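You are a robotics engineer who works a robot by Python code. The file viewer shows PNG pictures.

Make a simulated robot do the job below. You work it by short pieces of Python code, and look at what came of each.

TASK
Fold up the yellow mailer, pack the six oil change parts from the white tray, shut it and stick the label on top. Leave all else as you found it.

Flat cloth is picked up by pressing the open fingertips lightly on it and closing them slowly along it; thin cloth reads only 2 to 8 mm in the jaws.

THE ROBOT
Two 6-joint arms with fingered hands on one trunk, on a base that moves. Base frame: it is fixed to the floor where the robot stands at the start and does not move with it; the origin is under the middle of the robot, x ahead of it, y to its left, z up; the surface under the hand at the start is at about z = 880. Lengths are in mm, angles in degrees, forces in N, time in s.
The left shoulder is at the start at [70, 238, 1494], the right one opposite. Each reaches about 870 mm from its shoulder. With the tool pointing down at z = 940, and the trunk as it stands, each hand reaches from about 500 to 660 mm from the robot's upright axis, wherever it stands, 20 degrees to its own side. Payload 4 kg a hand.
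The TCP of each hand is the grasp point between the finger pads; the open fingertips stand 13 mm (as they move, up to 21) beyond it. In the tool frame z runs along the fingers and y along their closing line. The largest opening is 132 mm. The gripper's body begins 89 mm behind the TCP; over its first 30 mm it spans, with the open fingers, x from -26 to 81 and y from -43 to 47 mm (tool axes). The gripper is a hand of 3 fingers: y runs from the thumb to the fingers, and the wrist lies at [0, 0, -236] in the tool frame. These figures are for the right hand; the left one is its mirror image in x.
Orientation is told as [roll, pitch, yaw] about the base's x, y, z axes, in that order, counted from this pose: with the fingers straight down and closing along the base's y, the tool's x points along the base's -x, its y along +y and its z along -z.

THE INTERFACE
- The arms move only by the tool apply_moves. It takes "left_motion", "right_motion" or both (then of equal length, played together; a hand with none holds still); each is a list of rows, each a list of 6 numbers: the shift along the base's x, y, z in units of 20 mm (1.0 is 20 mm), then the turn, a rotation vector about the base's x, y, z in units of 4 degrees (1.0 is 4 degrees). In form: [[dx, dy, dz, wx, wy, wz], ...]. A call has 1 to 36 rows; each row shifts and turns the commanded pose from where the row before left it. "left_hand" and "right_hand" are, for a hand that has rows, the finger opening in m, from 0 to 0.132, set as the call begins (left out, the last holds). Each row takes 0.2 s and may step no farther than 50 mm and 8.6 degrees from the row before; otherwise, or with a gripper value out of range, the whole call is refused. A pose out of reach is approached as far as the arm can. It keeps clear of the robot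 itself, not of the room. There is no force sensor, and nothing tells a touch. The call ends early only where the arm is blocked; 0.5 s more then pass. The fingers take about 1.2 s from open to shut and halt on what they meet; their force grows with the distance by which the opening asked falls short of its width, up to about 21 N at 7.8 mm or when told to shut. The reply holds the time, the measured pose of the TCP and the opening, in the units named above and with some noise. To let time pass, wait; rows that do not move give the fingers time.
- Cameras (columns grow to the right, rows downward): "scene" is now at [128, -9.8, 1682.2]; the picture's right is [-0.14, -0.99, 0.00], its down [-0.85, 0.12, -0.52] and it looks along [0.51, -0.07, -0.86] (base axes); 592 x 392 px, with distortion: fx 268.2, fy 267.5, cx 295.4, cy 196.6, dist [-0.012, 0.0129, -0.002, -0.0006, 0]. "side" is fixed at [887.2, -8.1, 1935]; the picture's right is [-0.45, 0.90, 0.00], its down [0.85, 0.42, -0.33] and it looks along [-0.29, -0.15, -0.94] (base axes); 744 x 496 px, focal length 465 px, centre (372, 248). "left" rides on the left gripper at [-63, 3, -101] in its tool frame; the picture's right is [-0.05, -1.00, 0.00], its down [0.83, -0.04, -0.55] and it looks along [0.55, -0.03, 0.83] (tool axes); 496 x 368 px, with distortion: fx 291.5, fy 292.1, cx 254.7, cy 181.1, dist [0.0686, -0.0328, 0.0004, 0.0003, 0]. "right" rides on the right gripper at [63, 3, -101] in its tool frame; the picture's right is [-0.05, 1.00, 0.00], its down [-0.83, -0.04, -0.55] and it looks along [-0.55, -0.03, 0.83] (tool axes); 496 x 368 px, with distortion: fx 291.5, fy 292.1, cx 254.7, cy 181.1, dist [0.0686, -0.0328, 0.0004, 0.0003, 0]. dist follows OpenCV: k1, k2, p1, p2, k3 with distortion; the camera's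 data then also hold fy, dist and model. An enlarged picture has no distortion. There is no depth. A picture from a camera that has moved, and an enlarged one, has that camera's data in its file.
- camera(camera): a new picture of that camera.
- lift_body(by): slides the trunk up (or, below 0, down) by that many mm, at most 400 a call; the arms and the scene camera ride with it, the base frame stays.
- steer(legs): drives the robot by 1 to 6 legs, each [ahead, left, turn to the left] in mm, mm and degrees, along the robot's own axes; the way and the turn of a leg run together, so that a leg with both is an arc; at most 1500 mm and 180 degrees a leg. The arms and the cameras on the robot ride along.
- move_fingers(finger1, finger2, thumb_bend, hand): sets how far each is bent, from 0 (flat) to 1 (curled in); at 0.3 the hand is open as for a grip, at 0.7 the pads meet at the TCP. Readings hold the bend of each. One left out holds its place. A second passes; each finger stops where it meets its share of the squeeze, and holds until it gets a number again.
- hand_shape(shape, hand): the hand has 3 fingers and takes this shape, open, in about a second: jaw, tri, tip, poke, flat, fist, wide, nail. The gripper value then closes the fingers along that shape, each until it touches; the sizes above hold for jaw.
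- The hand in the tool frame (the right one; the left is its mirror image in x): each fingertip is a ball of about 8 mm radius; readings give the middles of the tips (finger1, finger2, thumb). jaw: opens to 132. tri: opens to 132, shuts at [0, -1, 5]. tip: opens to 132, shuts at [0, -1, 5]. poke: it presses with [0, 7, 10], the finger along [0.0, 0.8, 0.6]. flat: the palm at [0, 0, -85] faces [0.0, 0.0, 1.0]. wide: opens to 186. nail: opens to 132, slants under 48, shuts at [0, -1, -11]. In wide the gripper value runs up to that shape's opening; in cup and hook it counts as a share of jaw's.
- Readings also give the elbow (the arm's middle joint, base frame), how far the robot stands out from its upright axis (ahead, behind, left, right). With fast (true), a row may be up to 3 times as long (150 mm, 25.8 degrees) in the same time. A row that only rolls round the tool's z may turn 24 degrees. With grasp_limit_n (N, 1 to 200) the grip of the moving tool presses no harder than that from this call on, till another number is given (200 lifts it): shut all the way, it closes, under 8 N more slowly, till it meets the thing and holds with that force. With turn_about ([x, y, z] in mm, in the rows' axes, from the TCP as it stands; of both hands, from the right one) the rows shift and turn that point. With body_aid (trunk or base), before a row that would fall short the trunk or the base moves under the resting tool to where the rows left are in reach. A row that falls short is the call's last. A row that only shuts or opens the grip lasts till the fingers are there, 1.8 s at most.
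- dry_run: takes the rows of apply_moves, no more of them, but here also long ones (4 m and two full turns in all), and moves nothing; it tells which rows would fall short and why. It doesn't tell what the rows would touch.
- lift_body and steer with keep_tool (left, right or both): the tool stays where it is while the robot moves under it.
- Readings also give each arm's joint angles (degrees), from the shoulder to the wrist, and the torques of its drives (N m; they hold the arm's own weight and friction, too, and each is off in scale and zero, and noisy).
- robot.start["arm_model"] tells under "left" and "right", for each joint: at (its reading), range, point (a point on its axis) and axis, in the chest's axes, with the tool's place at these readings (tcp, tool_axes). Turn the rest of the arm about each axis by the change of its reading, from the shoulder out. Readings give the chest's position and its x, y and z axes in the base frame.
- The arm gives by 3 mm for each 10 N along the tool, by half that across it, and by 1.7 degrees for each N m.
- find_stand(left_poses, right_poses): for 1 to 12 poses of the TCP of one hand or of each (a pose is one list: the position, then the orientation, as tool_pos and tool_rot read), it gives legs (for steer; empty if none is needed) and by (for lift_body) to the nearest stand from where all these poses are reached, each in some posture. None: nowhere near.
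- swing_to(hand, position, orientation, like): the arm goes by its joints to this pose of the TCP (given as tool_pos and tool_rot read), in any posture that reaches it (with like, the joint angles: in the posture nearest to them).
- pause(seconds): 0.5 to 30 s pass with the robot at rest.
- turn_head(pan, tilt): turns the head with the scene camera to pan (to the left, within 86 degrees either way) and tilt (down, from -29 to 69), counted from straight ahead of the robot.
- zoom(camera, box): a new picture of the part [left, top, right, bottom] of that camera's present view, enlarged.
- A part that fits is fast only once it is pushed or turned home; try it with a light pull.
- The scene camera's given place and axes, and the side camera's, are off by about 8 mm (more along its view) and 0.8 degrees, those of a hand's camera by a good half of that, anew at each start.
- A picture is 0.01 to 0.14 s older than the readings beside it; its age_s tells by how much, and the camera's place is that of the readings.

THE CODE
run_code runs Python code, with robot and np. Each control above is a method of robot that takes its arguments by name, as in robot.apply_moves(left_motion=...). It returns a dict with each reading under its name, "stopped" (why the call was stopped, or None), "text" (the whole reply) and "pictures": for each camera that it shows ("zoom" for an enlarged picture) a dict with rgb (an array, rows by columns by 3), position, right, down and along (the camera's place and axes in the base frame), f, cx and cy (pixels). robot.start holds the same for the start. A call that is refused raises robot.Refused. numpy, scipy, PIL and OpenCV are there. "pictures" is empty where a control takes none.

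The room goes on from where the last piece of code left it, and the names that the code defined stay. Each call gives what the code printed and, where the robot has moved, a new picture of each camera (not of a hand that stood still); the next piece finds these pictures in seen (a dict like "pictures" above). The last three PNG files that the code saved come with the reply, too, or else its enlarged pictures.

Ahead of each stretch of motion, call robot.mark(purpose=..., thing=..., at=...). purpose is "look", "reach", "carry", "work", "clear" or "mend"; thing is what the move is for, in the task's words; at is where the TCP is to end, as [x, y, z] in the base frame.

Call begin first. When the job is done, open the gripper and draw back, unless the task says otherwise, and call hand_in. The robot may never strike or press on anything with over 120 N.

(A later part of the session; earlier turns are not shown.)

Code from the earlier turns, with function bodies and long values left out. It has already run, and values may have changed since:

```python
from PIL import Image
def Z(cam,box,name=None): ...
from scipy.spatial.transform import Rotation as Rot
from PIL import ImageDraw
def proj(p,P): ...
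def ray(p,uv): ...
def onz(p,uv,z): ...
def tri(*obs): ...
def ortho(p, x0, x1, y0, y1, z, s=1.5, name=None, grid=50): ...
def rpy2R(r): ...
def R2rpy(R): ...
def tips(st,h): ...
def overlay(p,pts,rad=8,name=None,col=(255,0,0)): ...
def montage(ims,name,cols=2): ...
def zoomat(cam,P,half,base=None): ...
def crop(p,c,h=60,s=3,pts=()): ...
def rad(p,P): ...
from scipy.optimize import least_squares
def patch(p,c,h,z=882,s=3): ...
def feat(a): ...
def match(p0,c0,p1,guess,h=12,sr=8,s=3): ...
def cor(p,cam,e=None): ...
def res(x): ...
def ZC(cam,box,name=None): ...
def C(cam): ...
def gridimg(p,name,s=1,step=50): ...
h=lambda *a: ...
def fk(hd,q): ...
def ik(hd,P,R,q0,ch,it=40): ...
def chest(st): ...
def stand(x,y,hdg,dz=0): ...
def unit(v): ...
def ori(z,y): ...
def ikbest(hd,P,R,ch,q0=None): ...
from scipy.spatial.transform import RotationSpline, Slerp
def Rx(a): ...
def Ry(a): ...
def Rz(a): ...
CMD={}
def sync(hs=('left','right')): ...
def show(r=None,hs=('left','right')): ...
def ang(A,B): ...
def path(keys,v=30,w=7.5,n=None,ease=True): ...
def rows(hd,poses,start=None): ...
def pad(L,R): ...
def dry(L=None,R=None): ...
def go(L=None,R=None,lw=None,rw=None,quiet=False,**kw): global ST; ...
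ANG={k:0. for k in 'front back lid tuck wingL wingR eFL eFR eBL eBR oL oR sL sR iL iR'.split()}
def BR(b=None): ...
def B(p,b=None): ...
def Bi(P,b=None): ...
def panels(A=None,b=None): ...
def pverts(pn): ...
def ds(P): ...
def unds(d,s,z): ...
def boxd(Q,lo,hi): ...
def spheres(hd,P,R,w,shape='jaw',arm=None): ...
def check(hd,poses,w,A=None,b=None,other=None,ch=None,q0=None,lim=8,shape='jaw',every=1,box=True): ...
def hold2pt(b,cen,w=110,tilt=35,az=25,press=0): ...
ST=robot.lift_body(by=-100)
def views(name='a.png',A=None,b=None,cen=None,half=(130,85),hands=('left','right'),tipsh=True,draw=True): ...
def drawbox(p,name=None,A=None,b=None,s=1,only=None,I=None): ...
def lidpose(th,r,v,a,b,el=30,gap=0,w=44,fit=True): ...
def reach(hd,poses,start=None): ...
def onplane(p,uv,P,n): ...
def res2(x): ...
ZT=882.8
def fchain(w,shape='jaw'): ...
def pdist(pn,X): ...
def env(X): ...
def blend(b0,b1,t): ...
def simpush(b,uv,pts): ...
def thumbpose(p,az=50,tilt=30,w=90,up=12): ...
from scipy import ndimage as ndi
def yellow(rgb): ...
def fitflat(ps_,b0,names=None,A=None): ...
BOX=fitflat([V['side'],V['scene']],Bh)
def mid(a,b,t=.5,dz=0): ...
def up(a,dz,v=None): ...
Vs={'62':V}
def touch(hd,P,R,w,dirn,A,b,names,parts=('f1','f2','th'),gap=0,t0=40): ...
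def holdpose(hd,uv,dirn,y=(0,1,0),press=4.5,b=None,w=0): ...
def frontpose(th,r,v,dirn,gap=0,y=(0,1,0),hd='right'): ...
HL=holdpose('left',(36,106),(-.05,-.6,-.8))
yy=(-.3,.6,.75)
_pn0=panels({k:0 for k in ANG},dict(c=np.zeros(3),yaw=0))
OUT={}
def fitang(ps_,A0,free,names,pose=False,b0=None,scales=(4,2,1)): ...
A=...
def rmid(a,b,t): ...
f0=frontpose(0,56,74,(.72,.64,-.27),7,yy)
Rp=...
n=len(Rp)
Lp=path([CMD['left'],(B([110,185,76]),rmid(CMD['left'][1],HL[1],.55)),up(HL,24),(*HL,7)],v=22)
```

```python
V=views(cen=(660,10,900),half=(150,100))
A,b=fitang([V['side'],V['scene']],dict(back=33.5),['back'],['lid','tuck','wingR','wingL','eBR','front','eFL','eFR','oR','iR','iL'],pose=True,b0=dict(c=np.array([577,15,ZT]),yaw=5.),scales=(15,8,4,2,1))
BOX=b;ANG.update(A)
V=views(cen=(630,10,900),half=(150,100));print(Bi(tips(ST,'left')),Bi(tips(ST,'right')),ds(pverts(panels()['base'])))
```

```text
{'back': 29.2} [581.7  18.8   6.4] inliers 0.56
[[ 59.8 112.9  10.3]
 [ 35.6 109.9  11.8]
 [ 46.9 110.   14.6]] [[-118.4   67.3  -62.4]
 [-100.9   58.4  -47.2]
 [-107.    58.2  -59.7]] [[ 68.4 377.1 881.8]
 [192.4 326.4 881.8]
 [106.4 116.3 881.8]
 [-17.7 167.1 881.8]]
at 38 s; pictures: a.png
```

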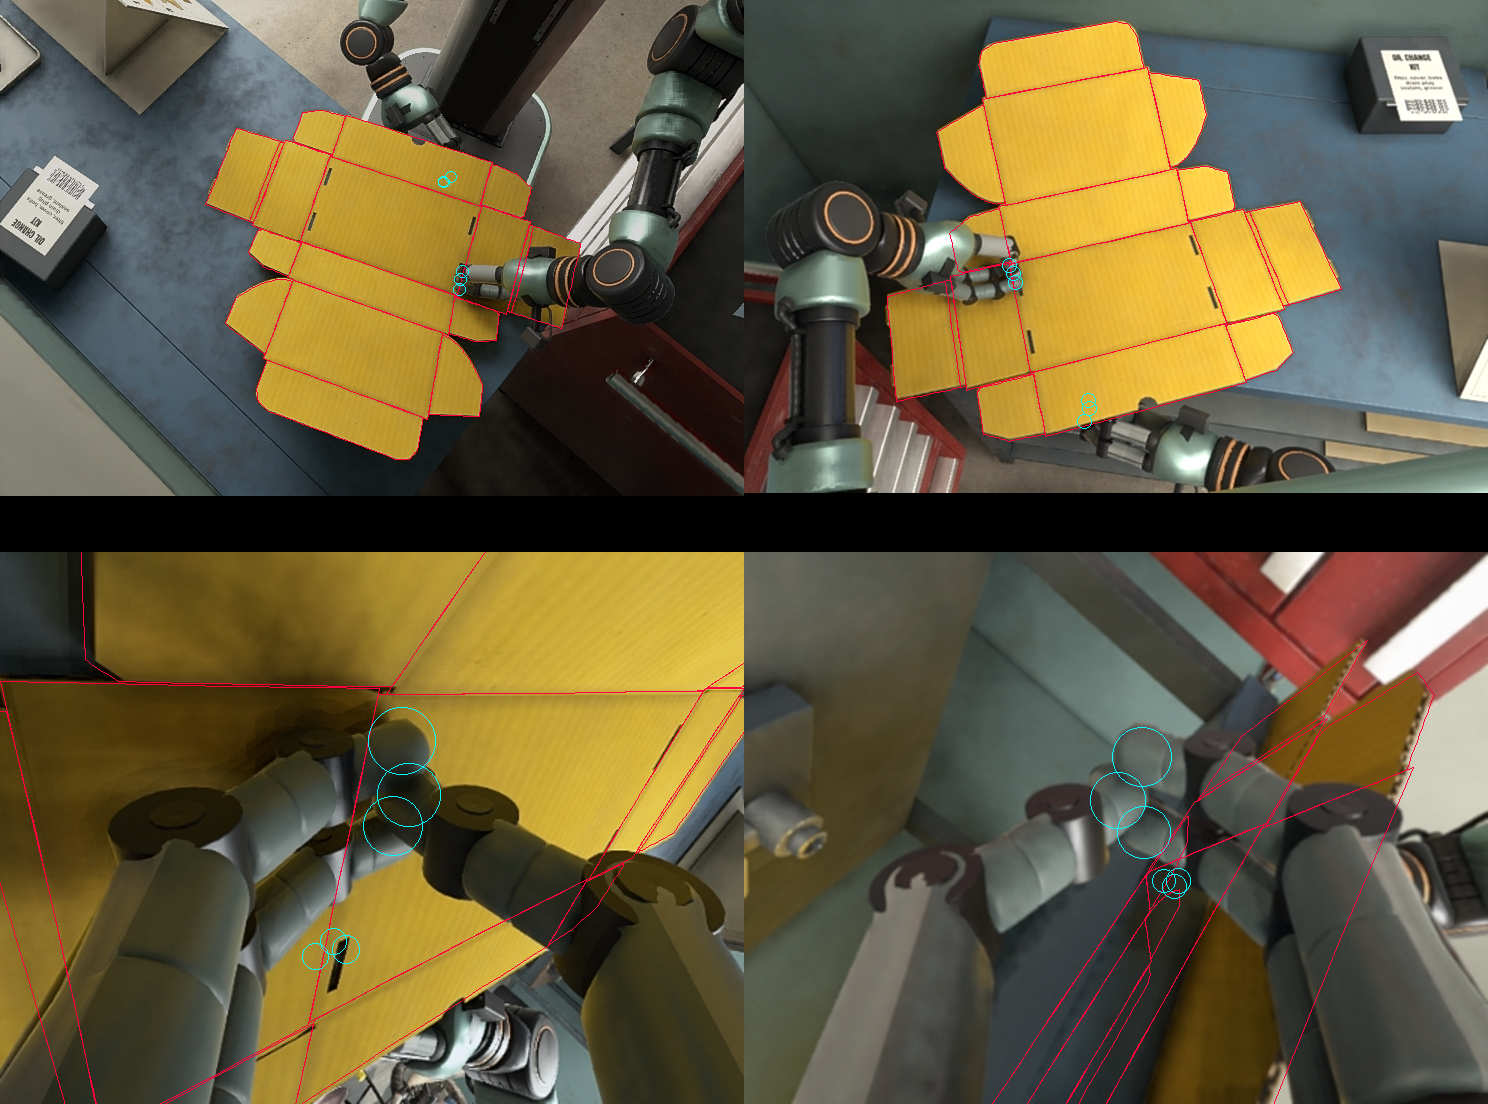

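```python
SH=-11
def fchain(w,shape='jaw'):
    y=w/2+8.5
    f=lambda v:np.interp(y,[3,30.5,74.5],v)
    return np.array([(30,-88),(f([44,52,58.4]),f([-43,-46.5,-45.7])),(f([20,41.5,70.7]),f([-14,-15,-13])),(y,f([3.4,4.6,4.6]))])
def drawhand(p,hd,w,s=1.5,I=None):
    I=I or Image.fromarray(p['rgb']).resize((int(p['rgb'].shape[1]*s),int(p['rgb'].shape[0]*s)),Image.BICUBIC);D=ImageDraw.Draw(I)
    N,X,r=spheres(hd,np.array(ST[hd+'_tool_pos']),rpy2R(ST[hd+'_tool_rot']),w)
    for P,rr in zip(X,r):
        z=(P-p['position'])@p['along']
        if z>50:
            u,v=(proj(p,P)+.5)*s;q=rr*p['f']/z*s;D.ellipse([u-q,v-q,u+q,v+q],outline=(0,255,255))
    return I
a=cor(zoomat('scene',np.array(ST['left_tool_pos'])+[0,60,70],45,C('scene')),'scene');b_=cor(zoomat('side',np.array(ST['left_tool_pos'])+[0,60,70],50,C('side')),'side')
montage([drawhand(a,'left',SH,1.25),drawhand(b_,'left',SH,1),drawhand(V['left'],'left',SH),drawhand(V['right'],'right',SH)],'a.png')
def frontpose(th,r,v,dirn,gap=0,y=(0,1,0),hd='right'):
    t=np.radians(th);rh=np.array([-np.cos(t),0,np.sin(t)]);no=np.array([-np.sin(t),0,-np.cos(t)])
    R=BR()@ori(dirn,y);P=B(np.array([-67,v,-1])+rh*r)-R[:,2]*4
    return touch(hd,P,R,SH,BR()@no,dict(front=th),BOX,('front',),gap=gap),R
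yy=(-.4,.55,.75)
FA=[0,20,45,70,95,115,135,155,170]
FD=[(.66,.7,-.27),(.68,.66,-.31),(.68,.6,-.4),(.64,.58,-.5),(.55,.58,-.6),(.43,.6,-.68),(.32,.6,-.73),(.25,.6,-.76),(.2,.6,-.77)]
FP=[frontpose(a_,r_,v_,d_,0,yy) for a_,r_,v_,d_ in zip(FA,[52,54,52,50,48,48,48,48,48],[62,52,35,18,5,0,0,0,0],FD)]
HL=(CMD['left'][0]+BR()@[-7,0,-5],CMD['left'][1])
check('right',[CMD['right']]+FP,SH,A=[dict(front=a_) for a_ in [0]+FA],other=(*HL,SH));check('left',[HL],SH,A=dict(front=170));print(reach('right',FP)[:100],reach('left',[HL])[:100])
```

```text
0 [467  64 828] [ -30   -5   84   92  -54 -164]  front:f2:-5
1 [454  64 835] [ -35   -6   87   94  -51 -167]  front:f2:-0
2 [445  53 871] [ -42   -7  100   87  -48 -159]  front:f2:0
3 [456  38 904] [ -46   -9  113   72  -47 -144]  front:f2:0
4 [475  23 924] [ -44   -9  121   56  -51 -128]  front:f2tip:0
5 [500  12 934] [ -37   -7  124   44  -62 -116]  front:f2tip:0
6 [521  10 934] [ -28   -5  123   38  -74 -110]  front:f2tip:0
7 [540  12 927] [ -19   -6  118   35  -83 -110]  front:f2tip:0
8 [553  13 915] [ -14   -6  112   33  -88 -111]  front:thtip:0
9 [560  14 904] [ -11   -6  108   33  -89 -112]  base:f1tip:7 front:thtip:0
0 [609 137 893] [ -1  -8  97  29 -89 107]  table:f1tip:-0 base:f1tip:-3 back:f1tip:8 oL:f1tip:-4 sL:f1:7
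every row is in reach
right fingertips at the last pose, as now bent (base frame): [[547.0, 15.0, 89 every row is in reach
left fingertips at the last pose, as now bent (base frame): [[620.0, 139.0, 88
at 38 s; pictures: scene, side, a.png
```

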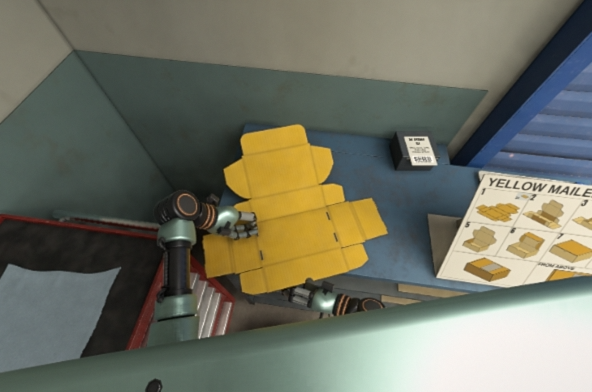

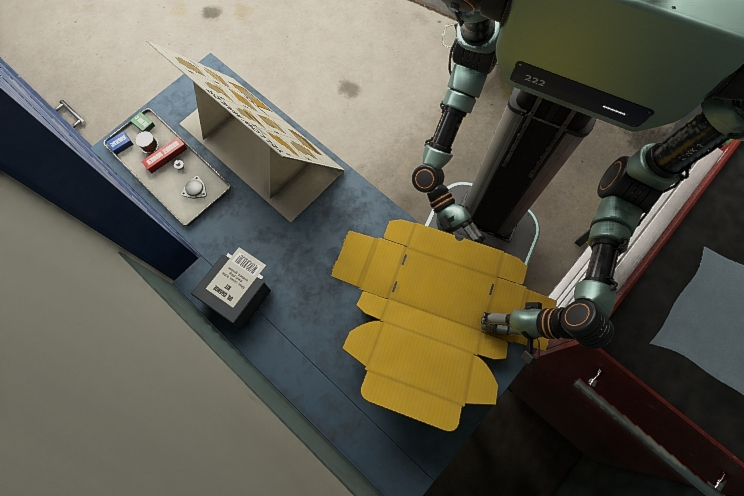

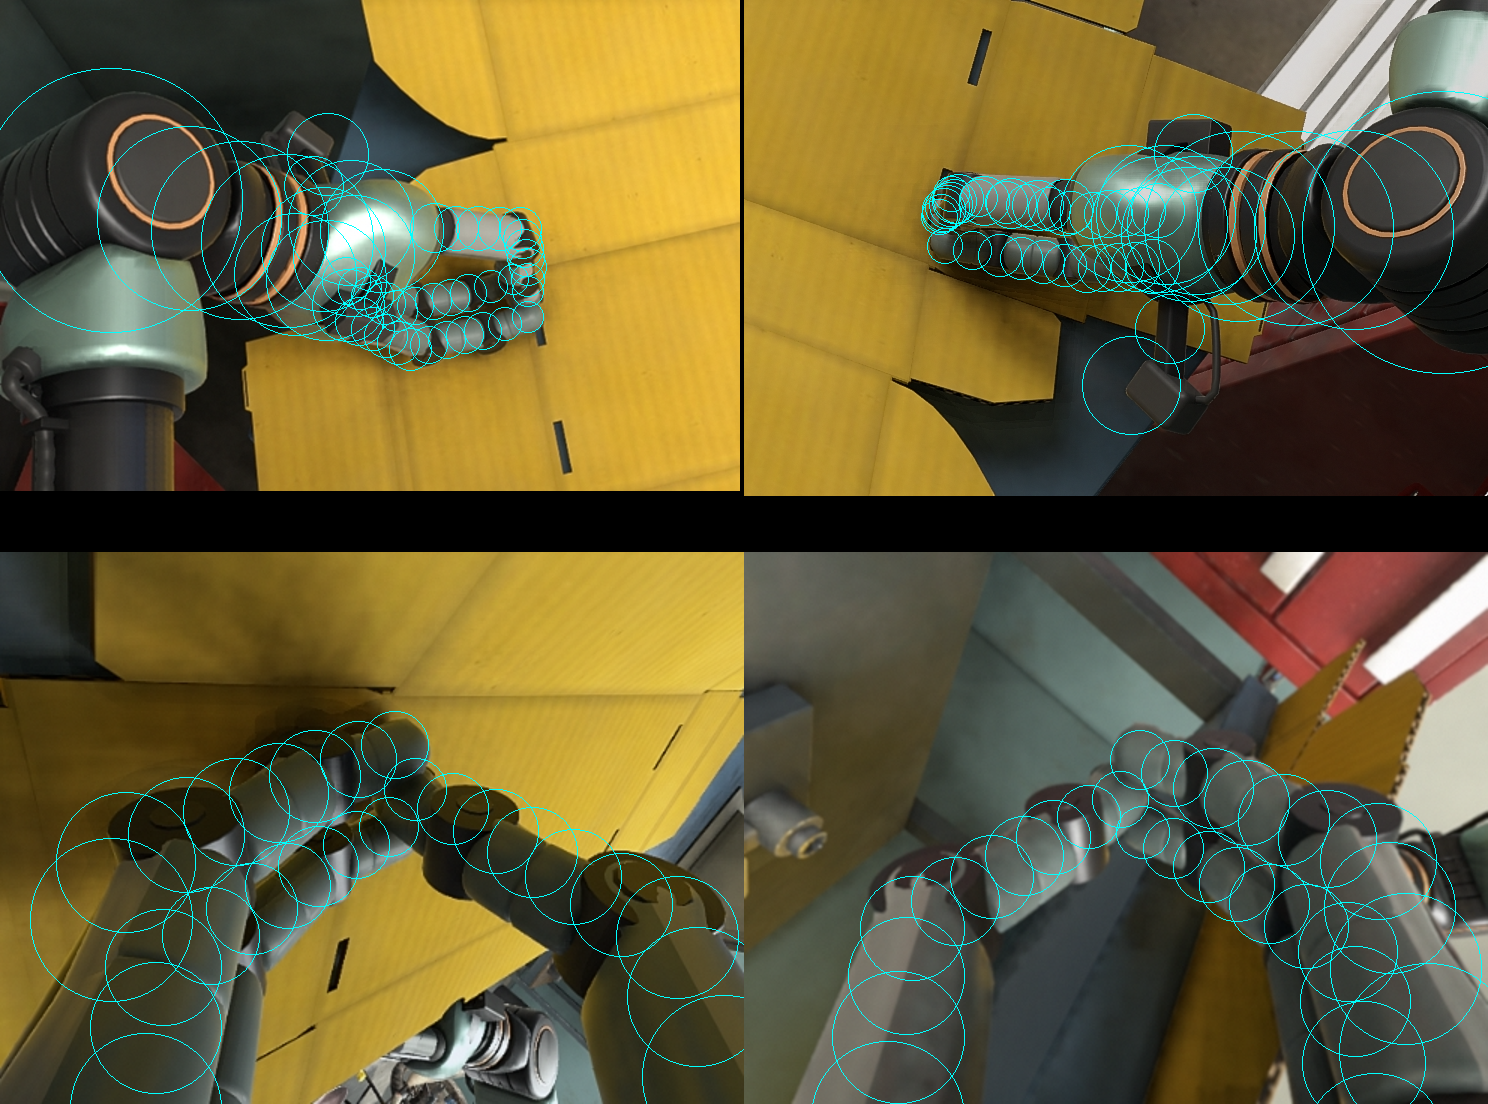

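```python
def arcF(a_): 
    return frontpose(a_,np.interp(a_,FA,[52,54,52,50,48,48,48,48,48]),np.interp(a_,FA,[62,52,35,18,5,0,0,0,0]),[np.interp(a_,FA,np.array(FD)[:,k]) for k in range(3)],0,yy)
robot.mark(purpose='work',thing='yellow mailer',at=arcF(140)[0].tolist())
Lp=path([CMD['left'],HL],n=2,ease=False)
Rp=[CMD['right']]*2+path([CMD['right']]+[(*arcF(a_),13) for a_ in(12,28,45,70,95,115,140)],w=6)
go(Lp,Rp)
V=views(A=dict(front=140),cen=(590,10,920),half=(110,75));Vs['f140']=V
```

```text
t 41.7 stopped None base [170.4, 75.6, 0.1] chest z 1393.4
left [609.4 135.  897.7] err [ 0.3 -2.1  5.1] [-0.1 -0.1 -0.1] w 0.0 q [ -1.   -8.2  98.1  28.2 -90.  107.5] 
    tq [2.91, -0.43, 3.34, -0.38, -0.73, 0.01] tips [[-11.7, 0.3, 4.6], [12.2, -0.5, 3.7], [0.5, -2.8, 2.8]]
right [541.7   8.2 926. ] err [-2.1 -3.9  2.1] [ 0.1  0.  -0.2] w 0.0 q [ -18.7   -4.9  117.6   35.1  -84.4 -109.9] 
    tq [5.36, -3.64, 7.1, 0.83, 0.73, -0.01] tips [[12.1, 1.0, 4.4], [-11.2, -0.4, 2.9], [0.3, -3.0, 1.8]]
at 43 s; pictures: scene, right, left, side, a.png
```

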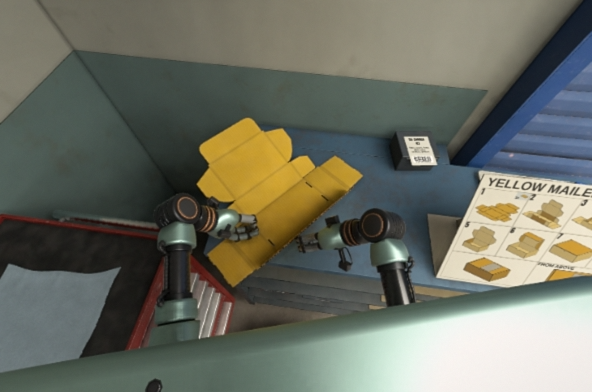

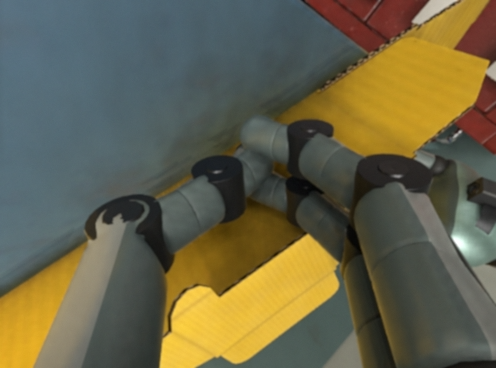

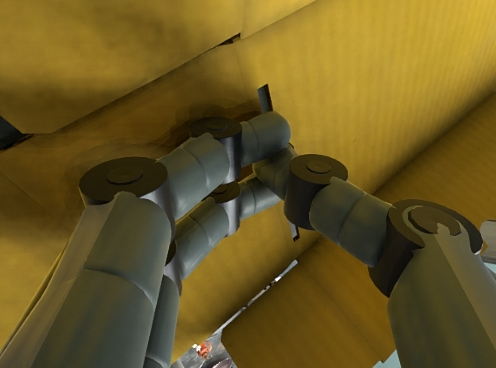

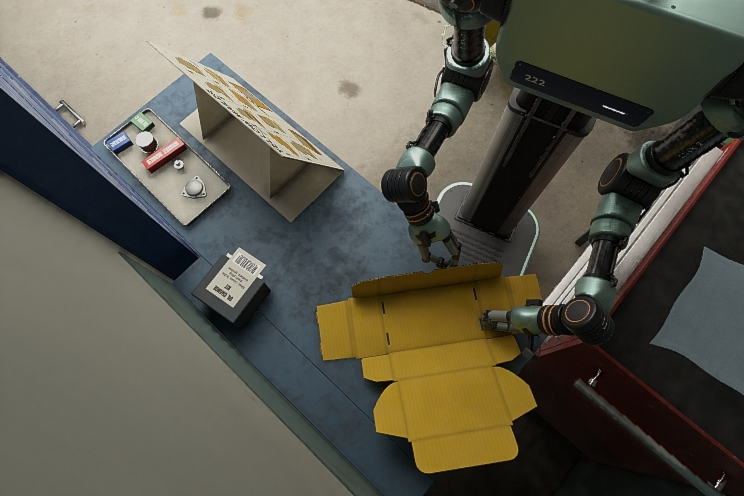

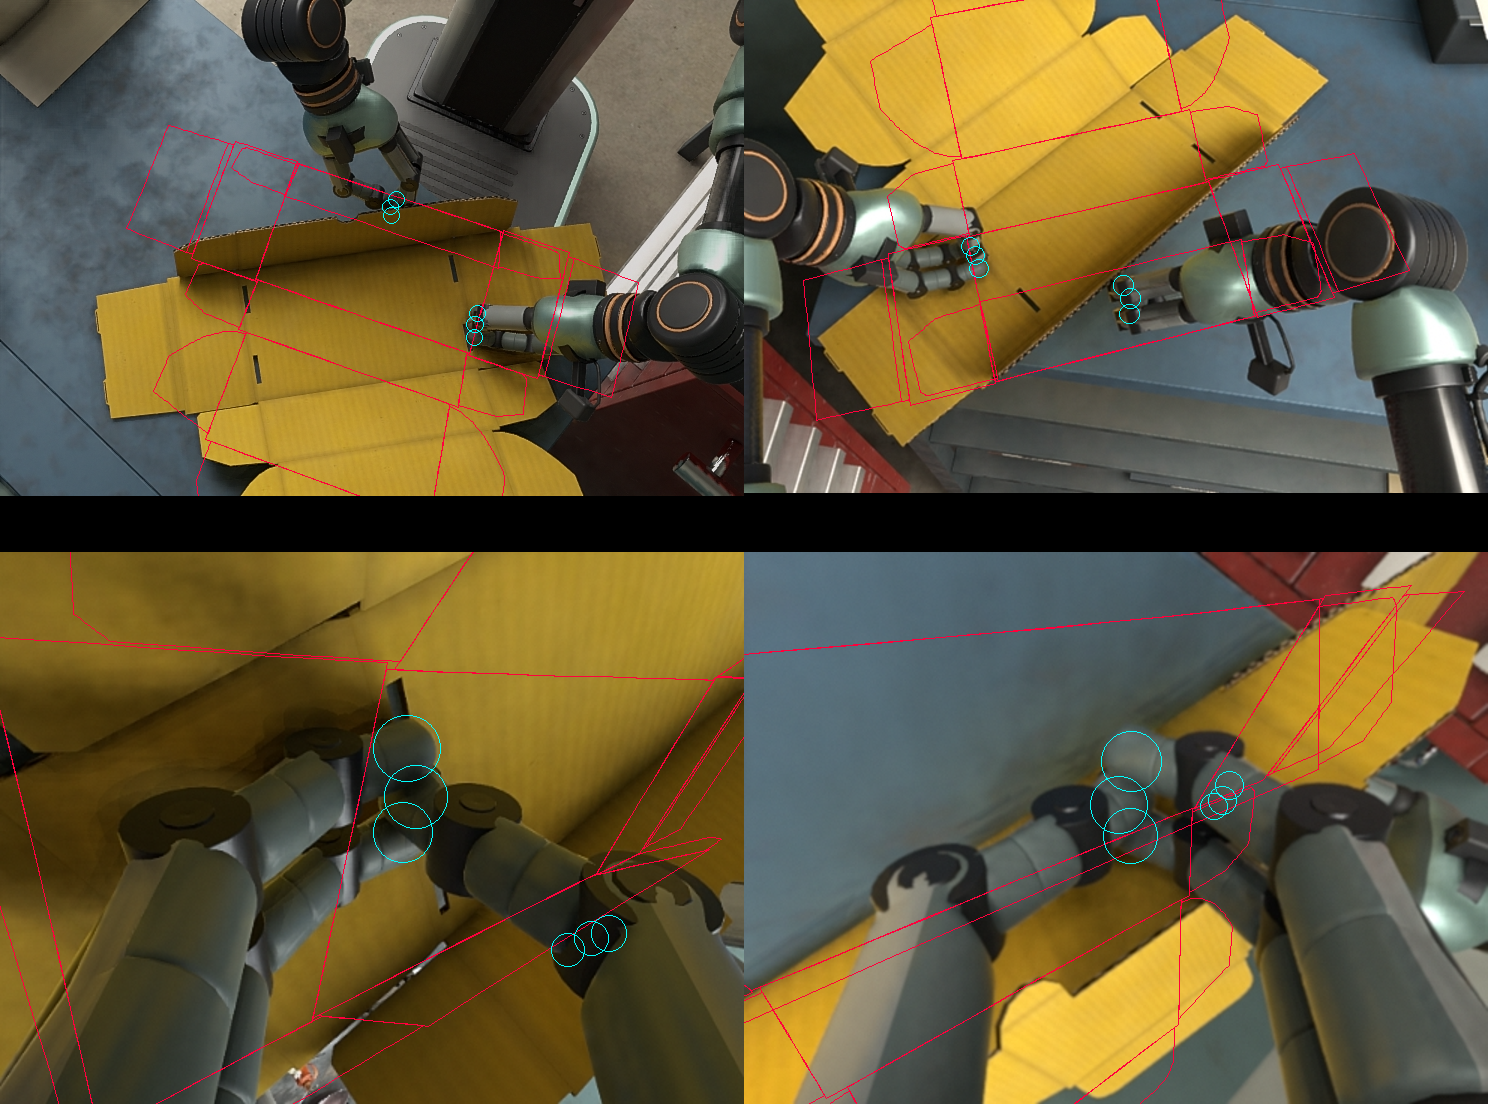

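```python
V=views(cen=(680,70,900),half=(150,100))
A,b=fitang([V['side'],V['scene']],dict(back=29,front=80),['back','front'],['lid','tuck','wingR','wingL','eBR','front','eFL','eFR','oR','iR','iL'],pose=True,b0=dict(c=np.array([632,28,ZT]),yaw=33.),scales=(15,8,4,2,1))
BOX=b;ANG.update(A)
V=views(cen=(650,60,900),half=(150,100));print(Bi(tips(ST,'left')),Bi(tips(ST,'right')),ds(pverts(panels()['base'])),ds(pverts(panels()['iL'])))
```

```text
{'back': 25.7, 'front': 72.7} [655.5  23.6  34.5] inliers 0.54
[[ 35.  111.8  10.3]
 [ 12.5 119.5  13. ]
 [ 23.2 114.4  14.4]] [[-110.1   58.6   35.3]
 [ -91.8   48.4   45.6]
 [-102.2   49.9   40.2]] [[201.7 345.8 881.8]
 [287.2 242.6 881.8]
 [112.4  97.8 881.8]
 [ 26.9 201.  881.8]] [[ 51.7  51.5 881.8]
 [ -2.   10.2 881.8]
 [-80.5 104.9 881.8]
 [-30.  150.  881.8]]
at 48 s; pictures: a.png
```

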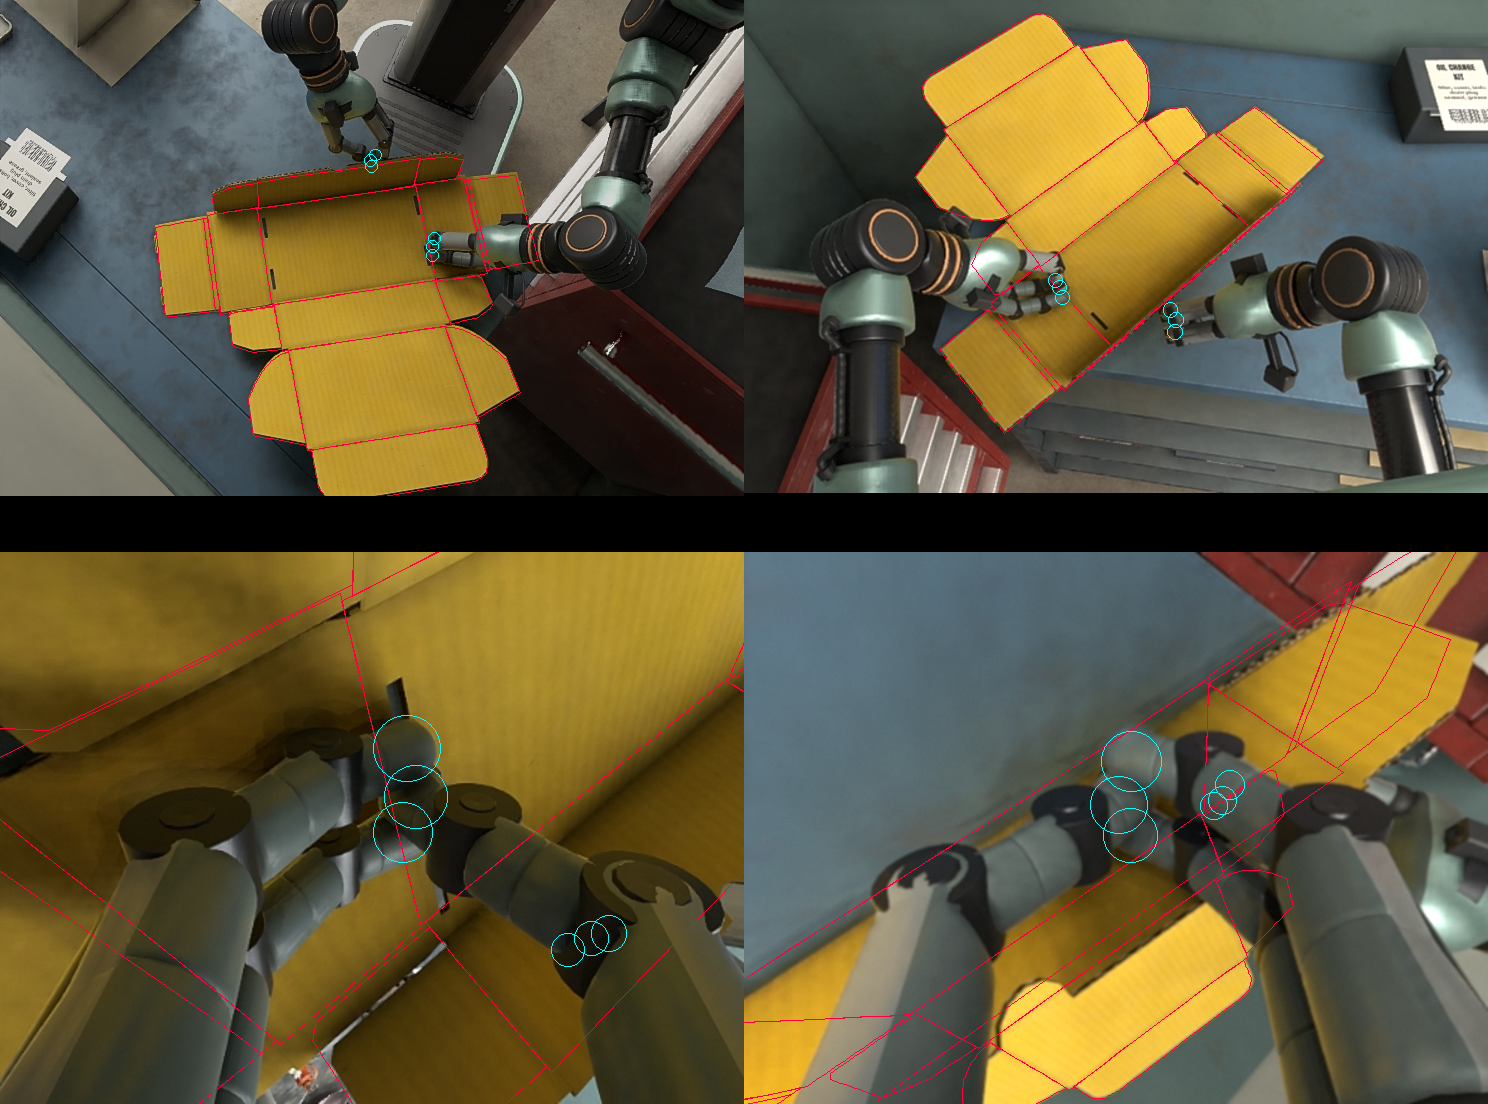

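```python
V=views(cen=(650,60,900),half=(150,100))
A,b=fitang([V['side'],V['scene']],ANG,['back','front'],['lid','tuck','wingR','wingL','eBR','front','eFL','eFR','oR','iR','iL'],pose=True,scales=(4,2,1));BOX=b;ANG.update(A)
ST=dict(ST)
yy=(-.15,.8,.6)
FA=[74,85,100,115,130,150,172];FR=[50,50,50,50,50,50,50];FV=[85,96,98,96,88,70,55]
FD=[(.76,.25,-.58),(.75,.28,-.58),(.72,.3,-.6),(.68,.3,-.64),(.62,.3,-.7),(.56,.3,-.76),(.52,.3,-.8)]
def arcF(a_,gap=0): 
    return frontpose(a_,np.interp(a_,FA,FR),np.interp(a_,FA,FV),[np.interp(a_,FA,np.array(FD)[:,k]) for k in range(3)],gap,yy)
FP=[arcF(a_) for a_ in FA]
check('right',[CMD['right']]+FP,SH,A=[dict(front=a_) for a_ in [73]+FA],other=(*CMD['left'],SH));check('left',[CMD['left']],SH,A=dict(front=172));print(reach('right',FP)[:200])
```

```text
{'back': 25.9, 'front': 72.9} [655.2  23.8  34.5] inliers 0.52
0 [544  12 924] [ -18   -5  116   35  -84 -110]  front:f2tip:-5
1 [523  35 927] [ -33  -10  120   41  -63 -129] IK!13 front:f2tip:0
2 [526  50 932] [ -32  -10  120   39  -66 -130] IK!33 front:f2tip:0
3 [537  60 936] [ -28  -10  119   34  -71 -128] IK!52 front:f2tip:0
4 [552  68 935] [ -24  -10  118   28  -75 -127] IK!75 front:f2tip:0
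5 [568  69 930] [ -19  -10  116   21  -80 -125] IK!92 front:f2tip:0
6 [591  63 918] [ -12  -10  111   17  -83 -123] IK!87 front:thtip:0
7 [607  56 904] [  -8  -10  105   16  -83 -122] IK!73 base:f1tip:5 front:f1tip:0
0 [609 137 893] [ -1  -8  97  29 -89 107]  table:f1tip:-0 base:f1tip:-3 eFL:f2tip:7 oL:f1tip:-4 sL:f2:8
right hand would fall short: row 1, 2, 3, 4, 5, 6, 7 (row 1: the arm would meet the robot's body; short by 13.0 mm and 7.0 degrees; no clear posture reaches the last pose from here; it does with the b
at 52 s; pictures: scene, side, a.png
```

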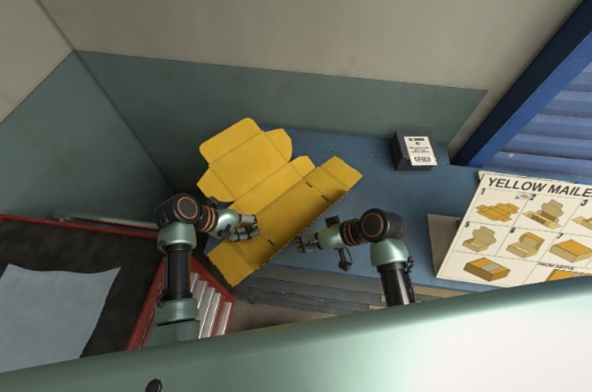

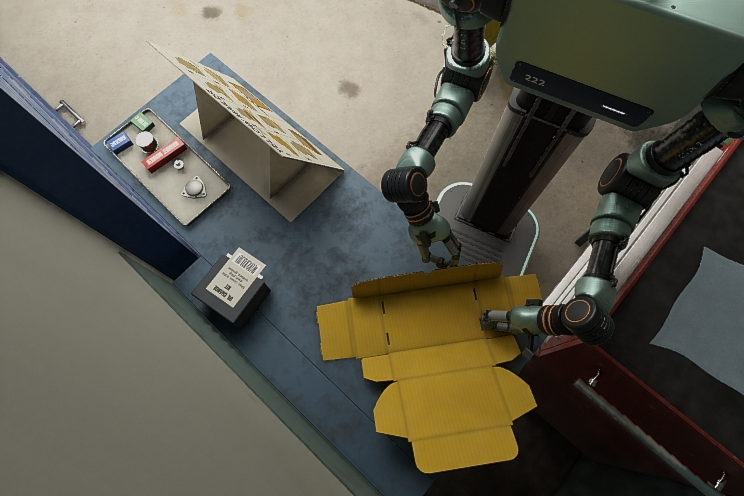

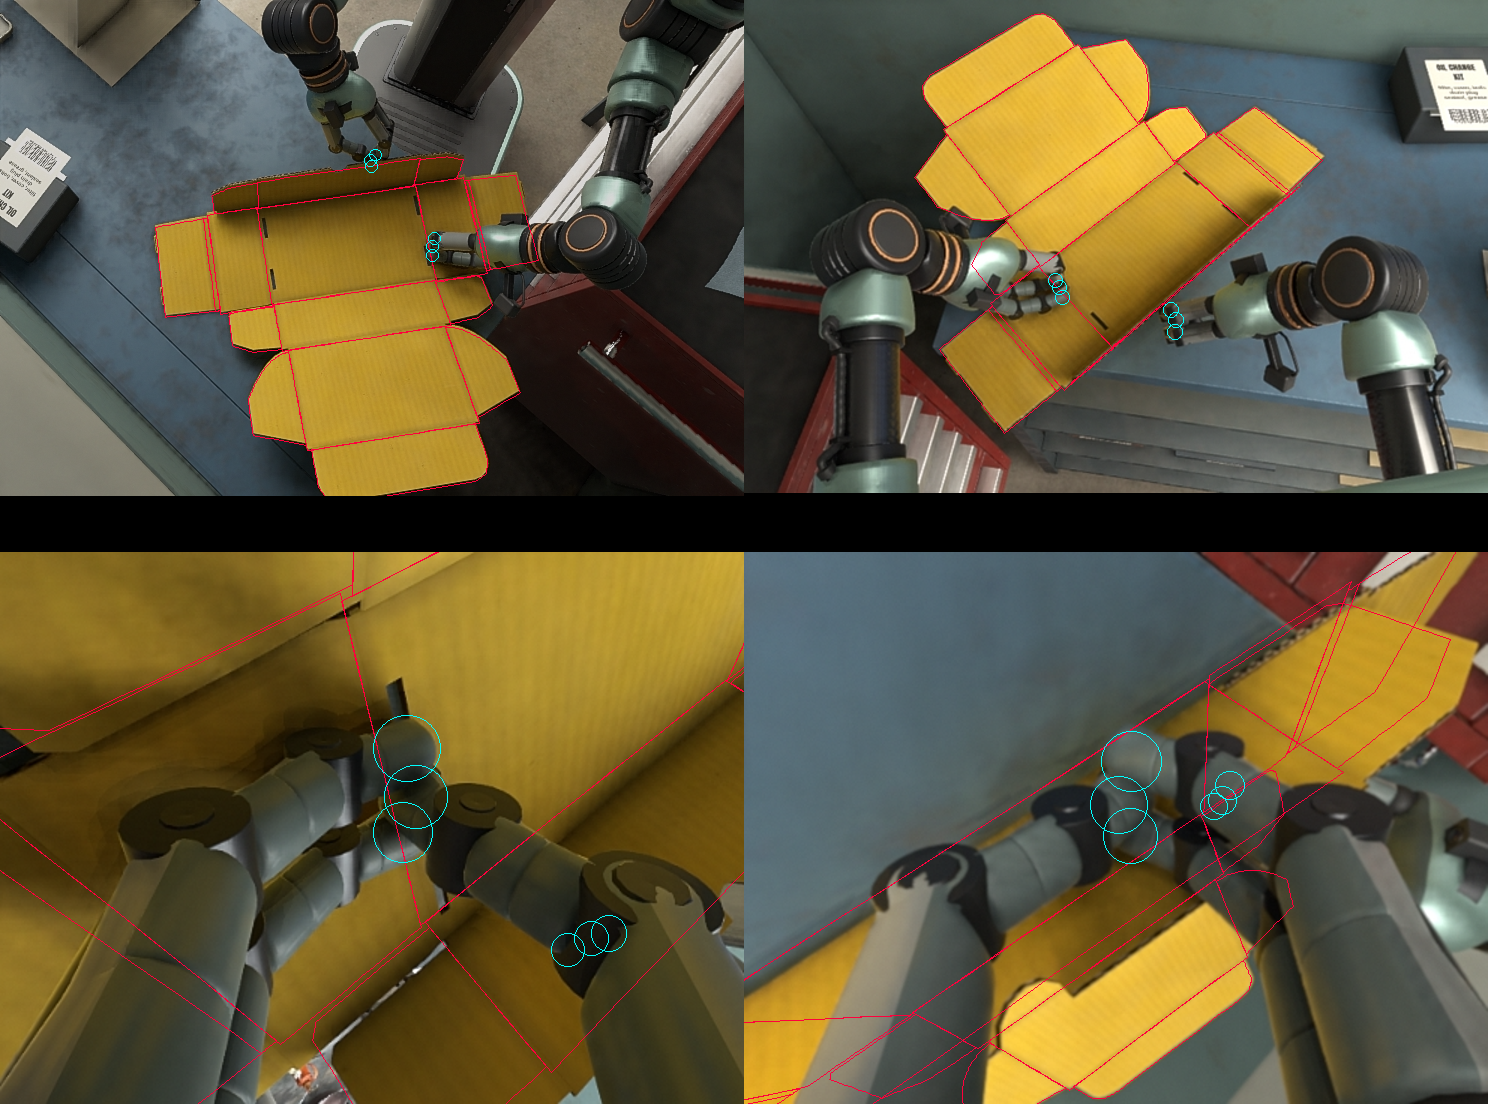

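```python
yy=(-.3,.65,.65)
FV=[80,90,94,90,78,58,45]
FD=[(.7,.4,-.58),(.68,.46,-.57),(.64,.52,-.56),(.6,.56,-.56),(.54,.6,-.59),(.48,.58,-.66),(.44,.57,-.69)]
FP=[arcF(a_) for a_ in FA]
check('right',[CMD['right']]+FP,SH,A=[dict(front=a_) for a_ in [73]+FA],other=(*CMD['left'],SH));print(reach('right',FP)[:200])
print([Bi(p[0]+p[1]@[-12,0,3]).round().tolist() for p in FP])
```

```text
0 [544  12 924] [ -18   -5  116   35  -84 -110]  front:f2tip:-5
1 [526  30 927] [ -26   -4  116   48  -71 -127]  front:f2tip:0
2 [529  44 932] [ -23   -5  115   48  -75 -127]  front:f2tip:0
3 [540  56 936] [ -19   -6  112   49  -80 -127]  front:f2tip:0
4 [556  62 935] [ -13   -6  107   49  -83 -126]  front:f2tip:0
5 [575  60 929] [  -7   -5  101   48  -87 -126]  front:thtip:0
6 [598  52 919] [  -1   -6   96   43  -90 -126]  front:thtip:0
7 [614  47 903] [   3   -5   91   41  -90 -127]  base:f1tip:5 front:f1tip:0
every row is in reach
right fingertips at the last pose, as now bent (base frame): [[602.0, 45.0, 896.0], [621.0, 54.0, 907.0], [614.0, 46.0, 901.0]]
[[-92.0, 76.0, 50.0], [-82.0, 86.0, 55.0], [-66.0, 90.0, 59.0], [-49.0, 87.0, 58.0], [-34.0, 75.0, 51.0], [-19.0, 56.0, 40.0], [-9.0, 43.0, 24.0]]
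at 54 s; pictures: scene, side
```

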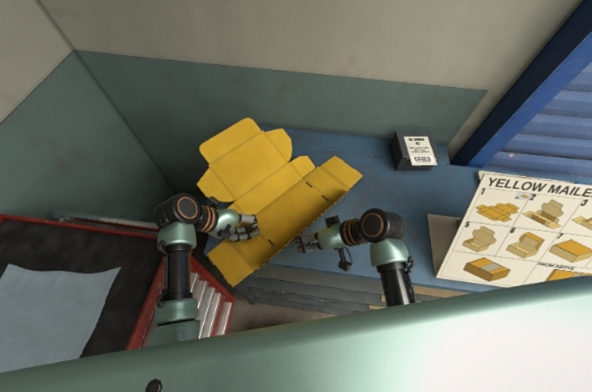

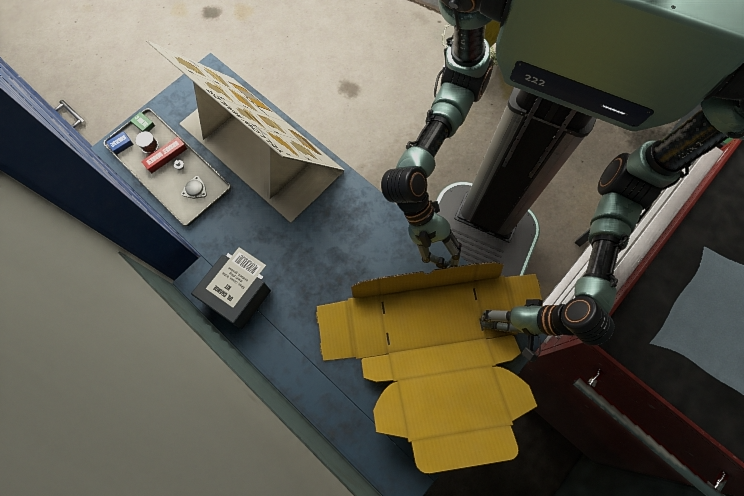

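```python
piv=B([42,140,0])
def rotabout(pose,piv,a,Rnew=None):
    return (piv+Rz(a)@(pose[0]-piv),Rz(a)@pose[1] if Rnew is None else Rnew)
tipR=CMD['right'][0]+CMD['right'][1]@[-12,0,3]
def swing(a,du):
    t_=piv+Rz(a)@(tipR+BR()@[du,0,du*.25]-piv);R=Rz(a*.25)@CMD['right'][1];return t_-R@[-12,0,3],R
keys=[CMD['right']]+[(*swing(a_,du),12) for a_,du in((-9,2),(-18,5),(-27,8))]
Bn=dict(c=piv+Rz(-27)@(BOX['c']-piv),yaw=BOX['yaw']-27);print(Bn)
Rp=path(keys);check('right',Rp[-1:],SH,A=dict(front=80),b=Bn);t=reach('right',Rp);print(t[:200])
```

```text
{'c': array([587.1,  18.7, 882.8]), 'yaw': np.float64(7.4778916496996715)}
0 [491  56 926] [ -32  -10  125   21  -82 -118] IK!94 front:f2tip:-6
right hand would fall short: row 3, 4, 5, 6, 7 (row 3: the arm would meet the robot's body; short by 9.0 mm and 1.0 degrees; no clear posture reaches the last pose from here; it does with the base 71.
at 56 s; pictures: scene, side
```

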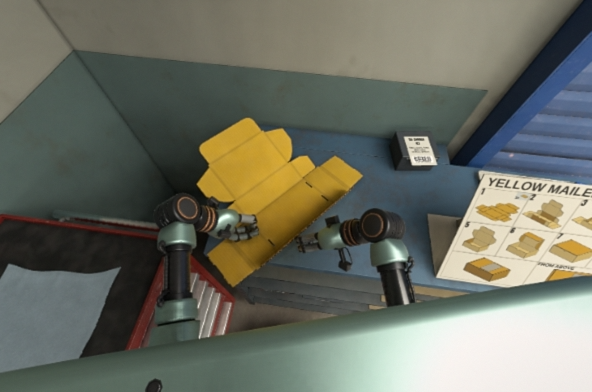

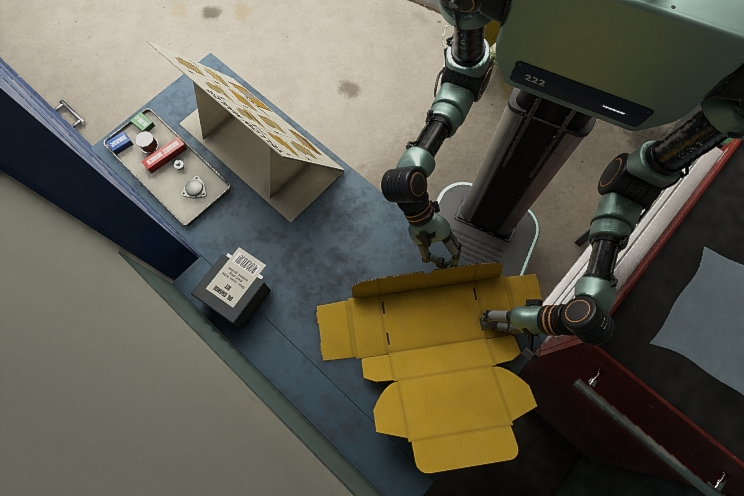

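```python
Rend=ori((.46,.77,-.44),(-.5,.6,.6))
def swing(a,du):
    t_=piv+Rz(a)@(tipR+BR()@[du,0,du*.25]-piv);R=rmid(CMD['right'][1],Rend,a/-27);return t_-R@[-12,0,3],R
keys=[CMD['right']]+[(*swing(a_,du),11) for a_,du in((-9,2),(-18,5),(-27,8))]
Rp=path(keys);check('right',Rp[-1:],SH,A=dict(front=80),b=Bn);t=reach('right',Rp);print(t[:200])
def fitall(A0=None,b0=None,free=('back','front'),names=('lid','tuck','wingR','wingL','eBR','front','eFL','eFR','oR','iR','iL'),scales=(10,5,2,1),half=(150,100)):
    global BOX,V
    V=views(cen=B([40,0,20],b0),half=half)
    A,BOX=fitang([V['side'],V['scene']],dict(ANG,**(A0 or {})),list(free),list(names),pose=True,b0=b0,scales=scales);ANG.update(A)
    V=views(cen=B([20,0,30]),half=(125,85))
    print('tips L',Bi(tips(ST,'left')).round().tolist(),'R',Bi(tips(ST,'right')).round().tolist())
if t.startswith('every'):
    robot.mark(purpose='mend',thing='yellow mailer',at=Rp[-1][0].tolist())
    go(R=Rp);show(hs=['left'])
    fitall(dict(front=80),Bn)
```

```text
0 [492  57 922] [ -36   -8  114   59  -60 -137]  front:f2tip:-5
every row is in reach
right fingertips at the last pose, as now bent (base frame): [[483.0, 60.0, 914.0], [501.0, 57.0, 930.0], [493.0, 55.0, 920.0]]
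t 61.2 stopped None base [170.4, 75.6, 0.1] chest z 1393.4
right [491.1  55.5 922.6] err [-1.1 -1.1  0.5] [-0.3  0.2  0. ] w 0.0 q [ -36.4   -8.6  115.    59.   -60.4 -137.2] 
    tq [-1.39, -3.73, 7.54, 0.81, 0.11, 0.06] tips [[12.1, 1.0, 4.4], [-11.2, -0.4, 2.9], [0.3, -3.0, 1.8]]
t 61.2 stopped None base [170.4, 75.6, 0.1] chest z 1393.4
left [608.9 136.4 896.5] err [-0.2 -0.7  3.9] [ 0.1  0.1 -0.2] w 0.0 q [ -1.   -8.2  98.1  28.1 -90.2 107.4] 
    tq [4.11, -0.4, 4.1, -0.21, -0.45, 0.15] tips [[-11.7, 0.3, 4.6], [12.2, -0.5, 3.7], [0.6, -2.5, 3.1]]
{'back': 26.6, 'front': 55.9} [651.1  22.9  32.9] inliers 0.46
tips L [[36.0, 112.0, 9.0], [14.0, 119.0, 12.0], [24.0, 115.0, 13.0]] R [[-120.0, 122.0, 30.0], [-108.0, 110.0, 46.0], [-115.0, 113.0, 37.0]]
at 64 s; pictures: scene, right, side, a.png
```

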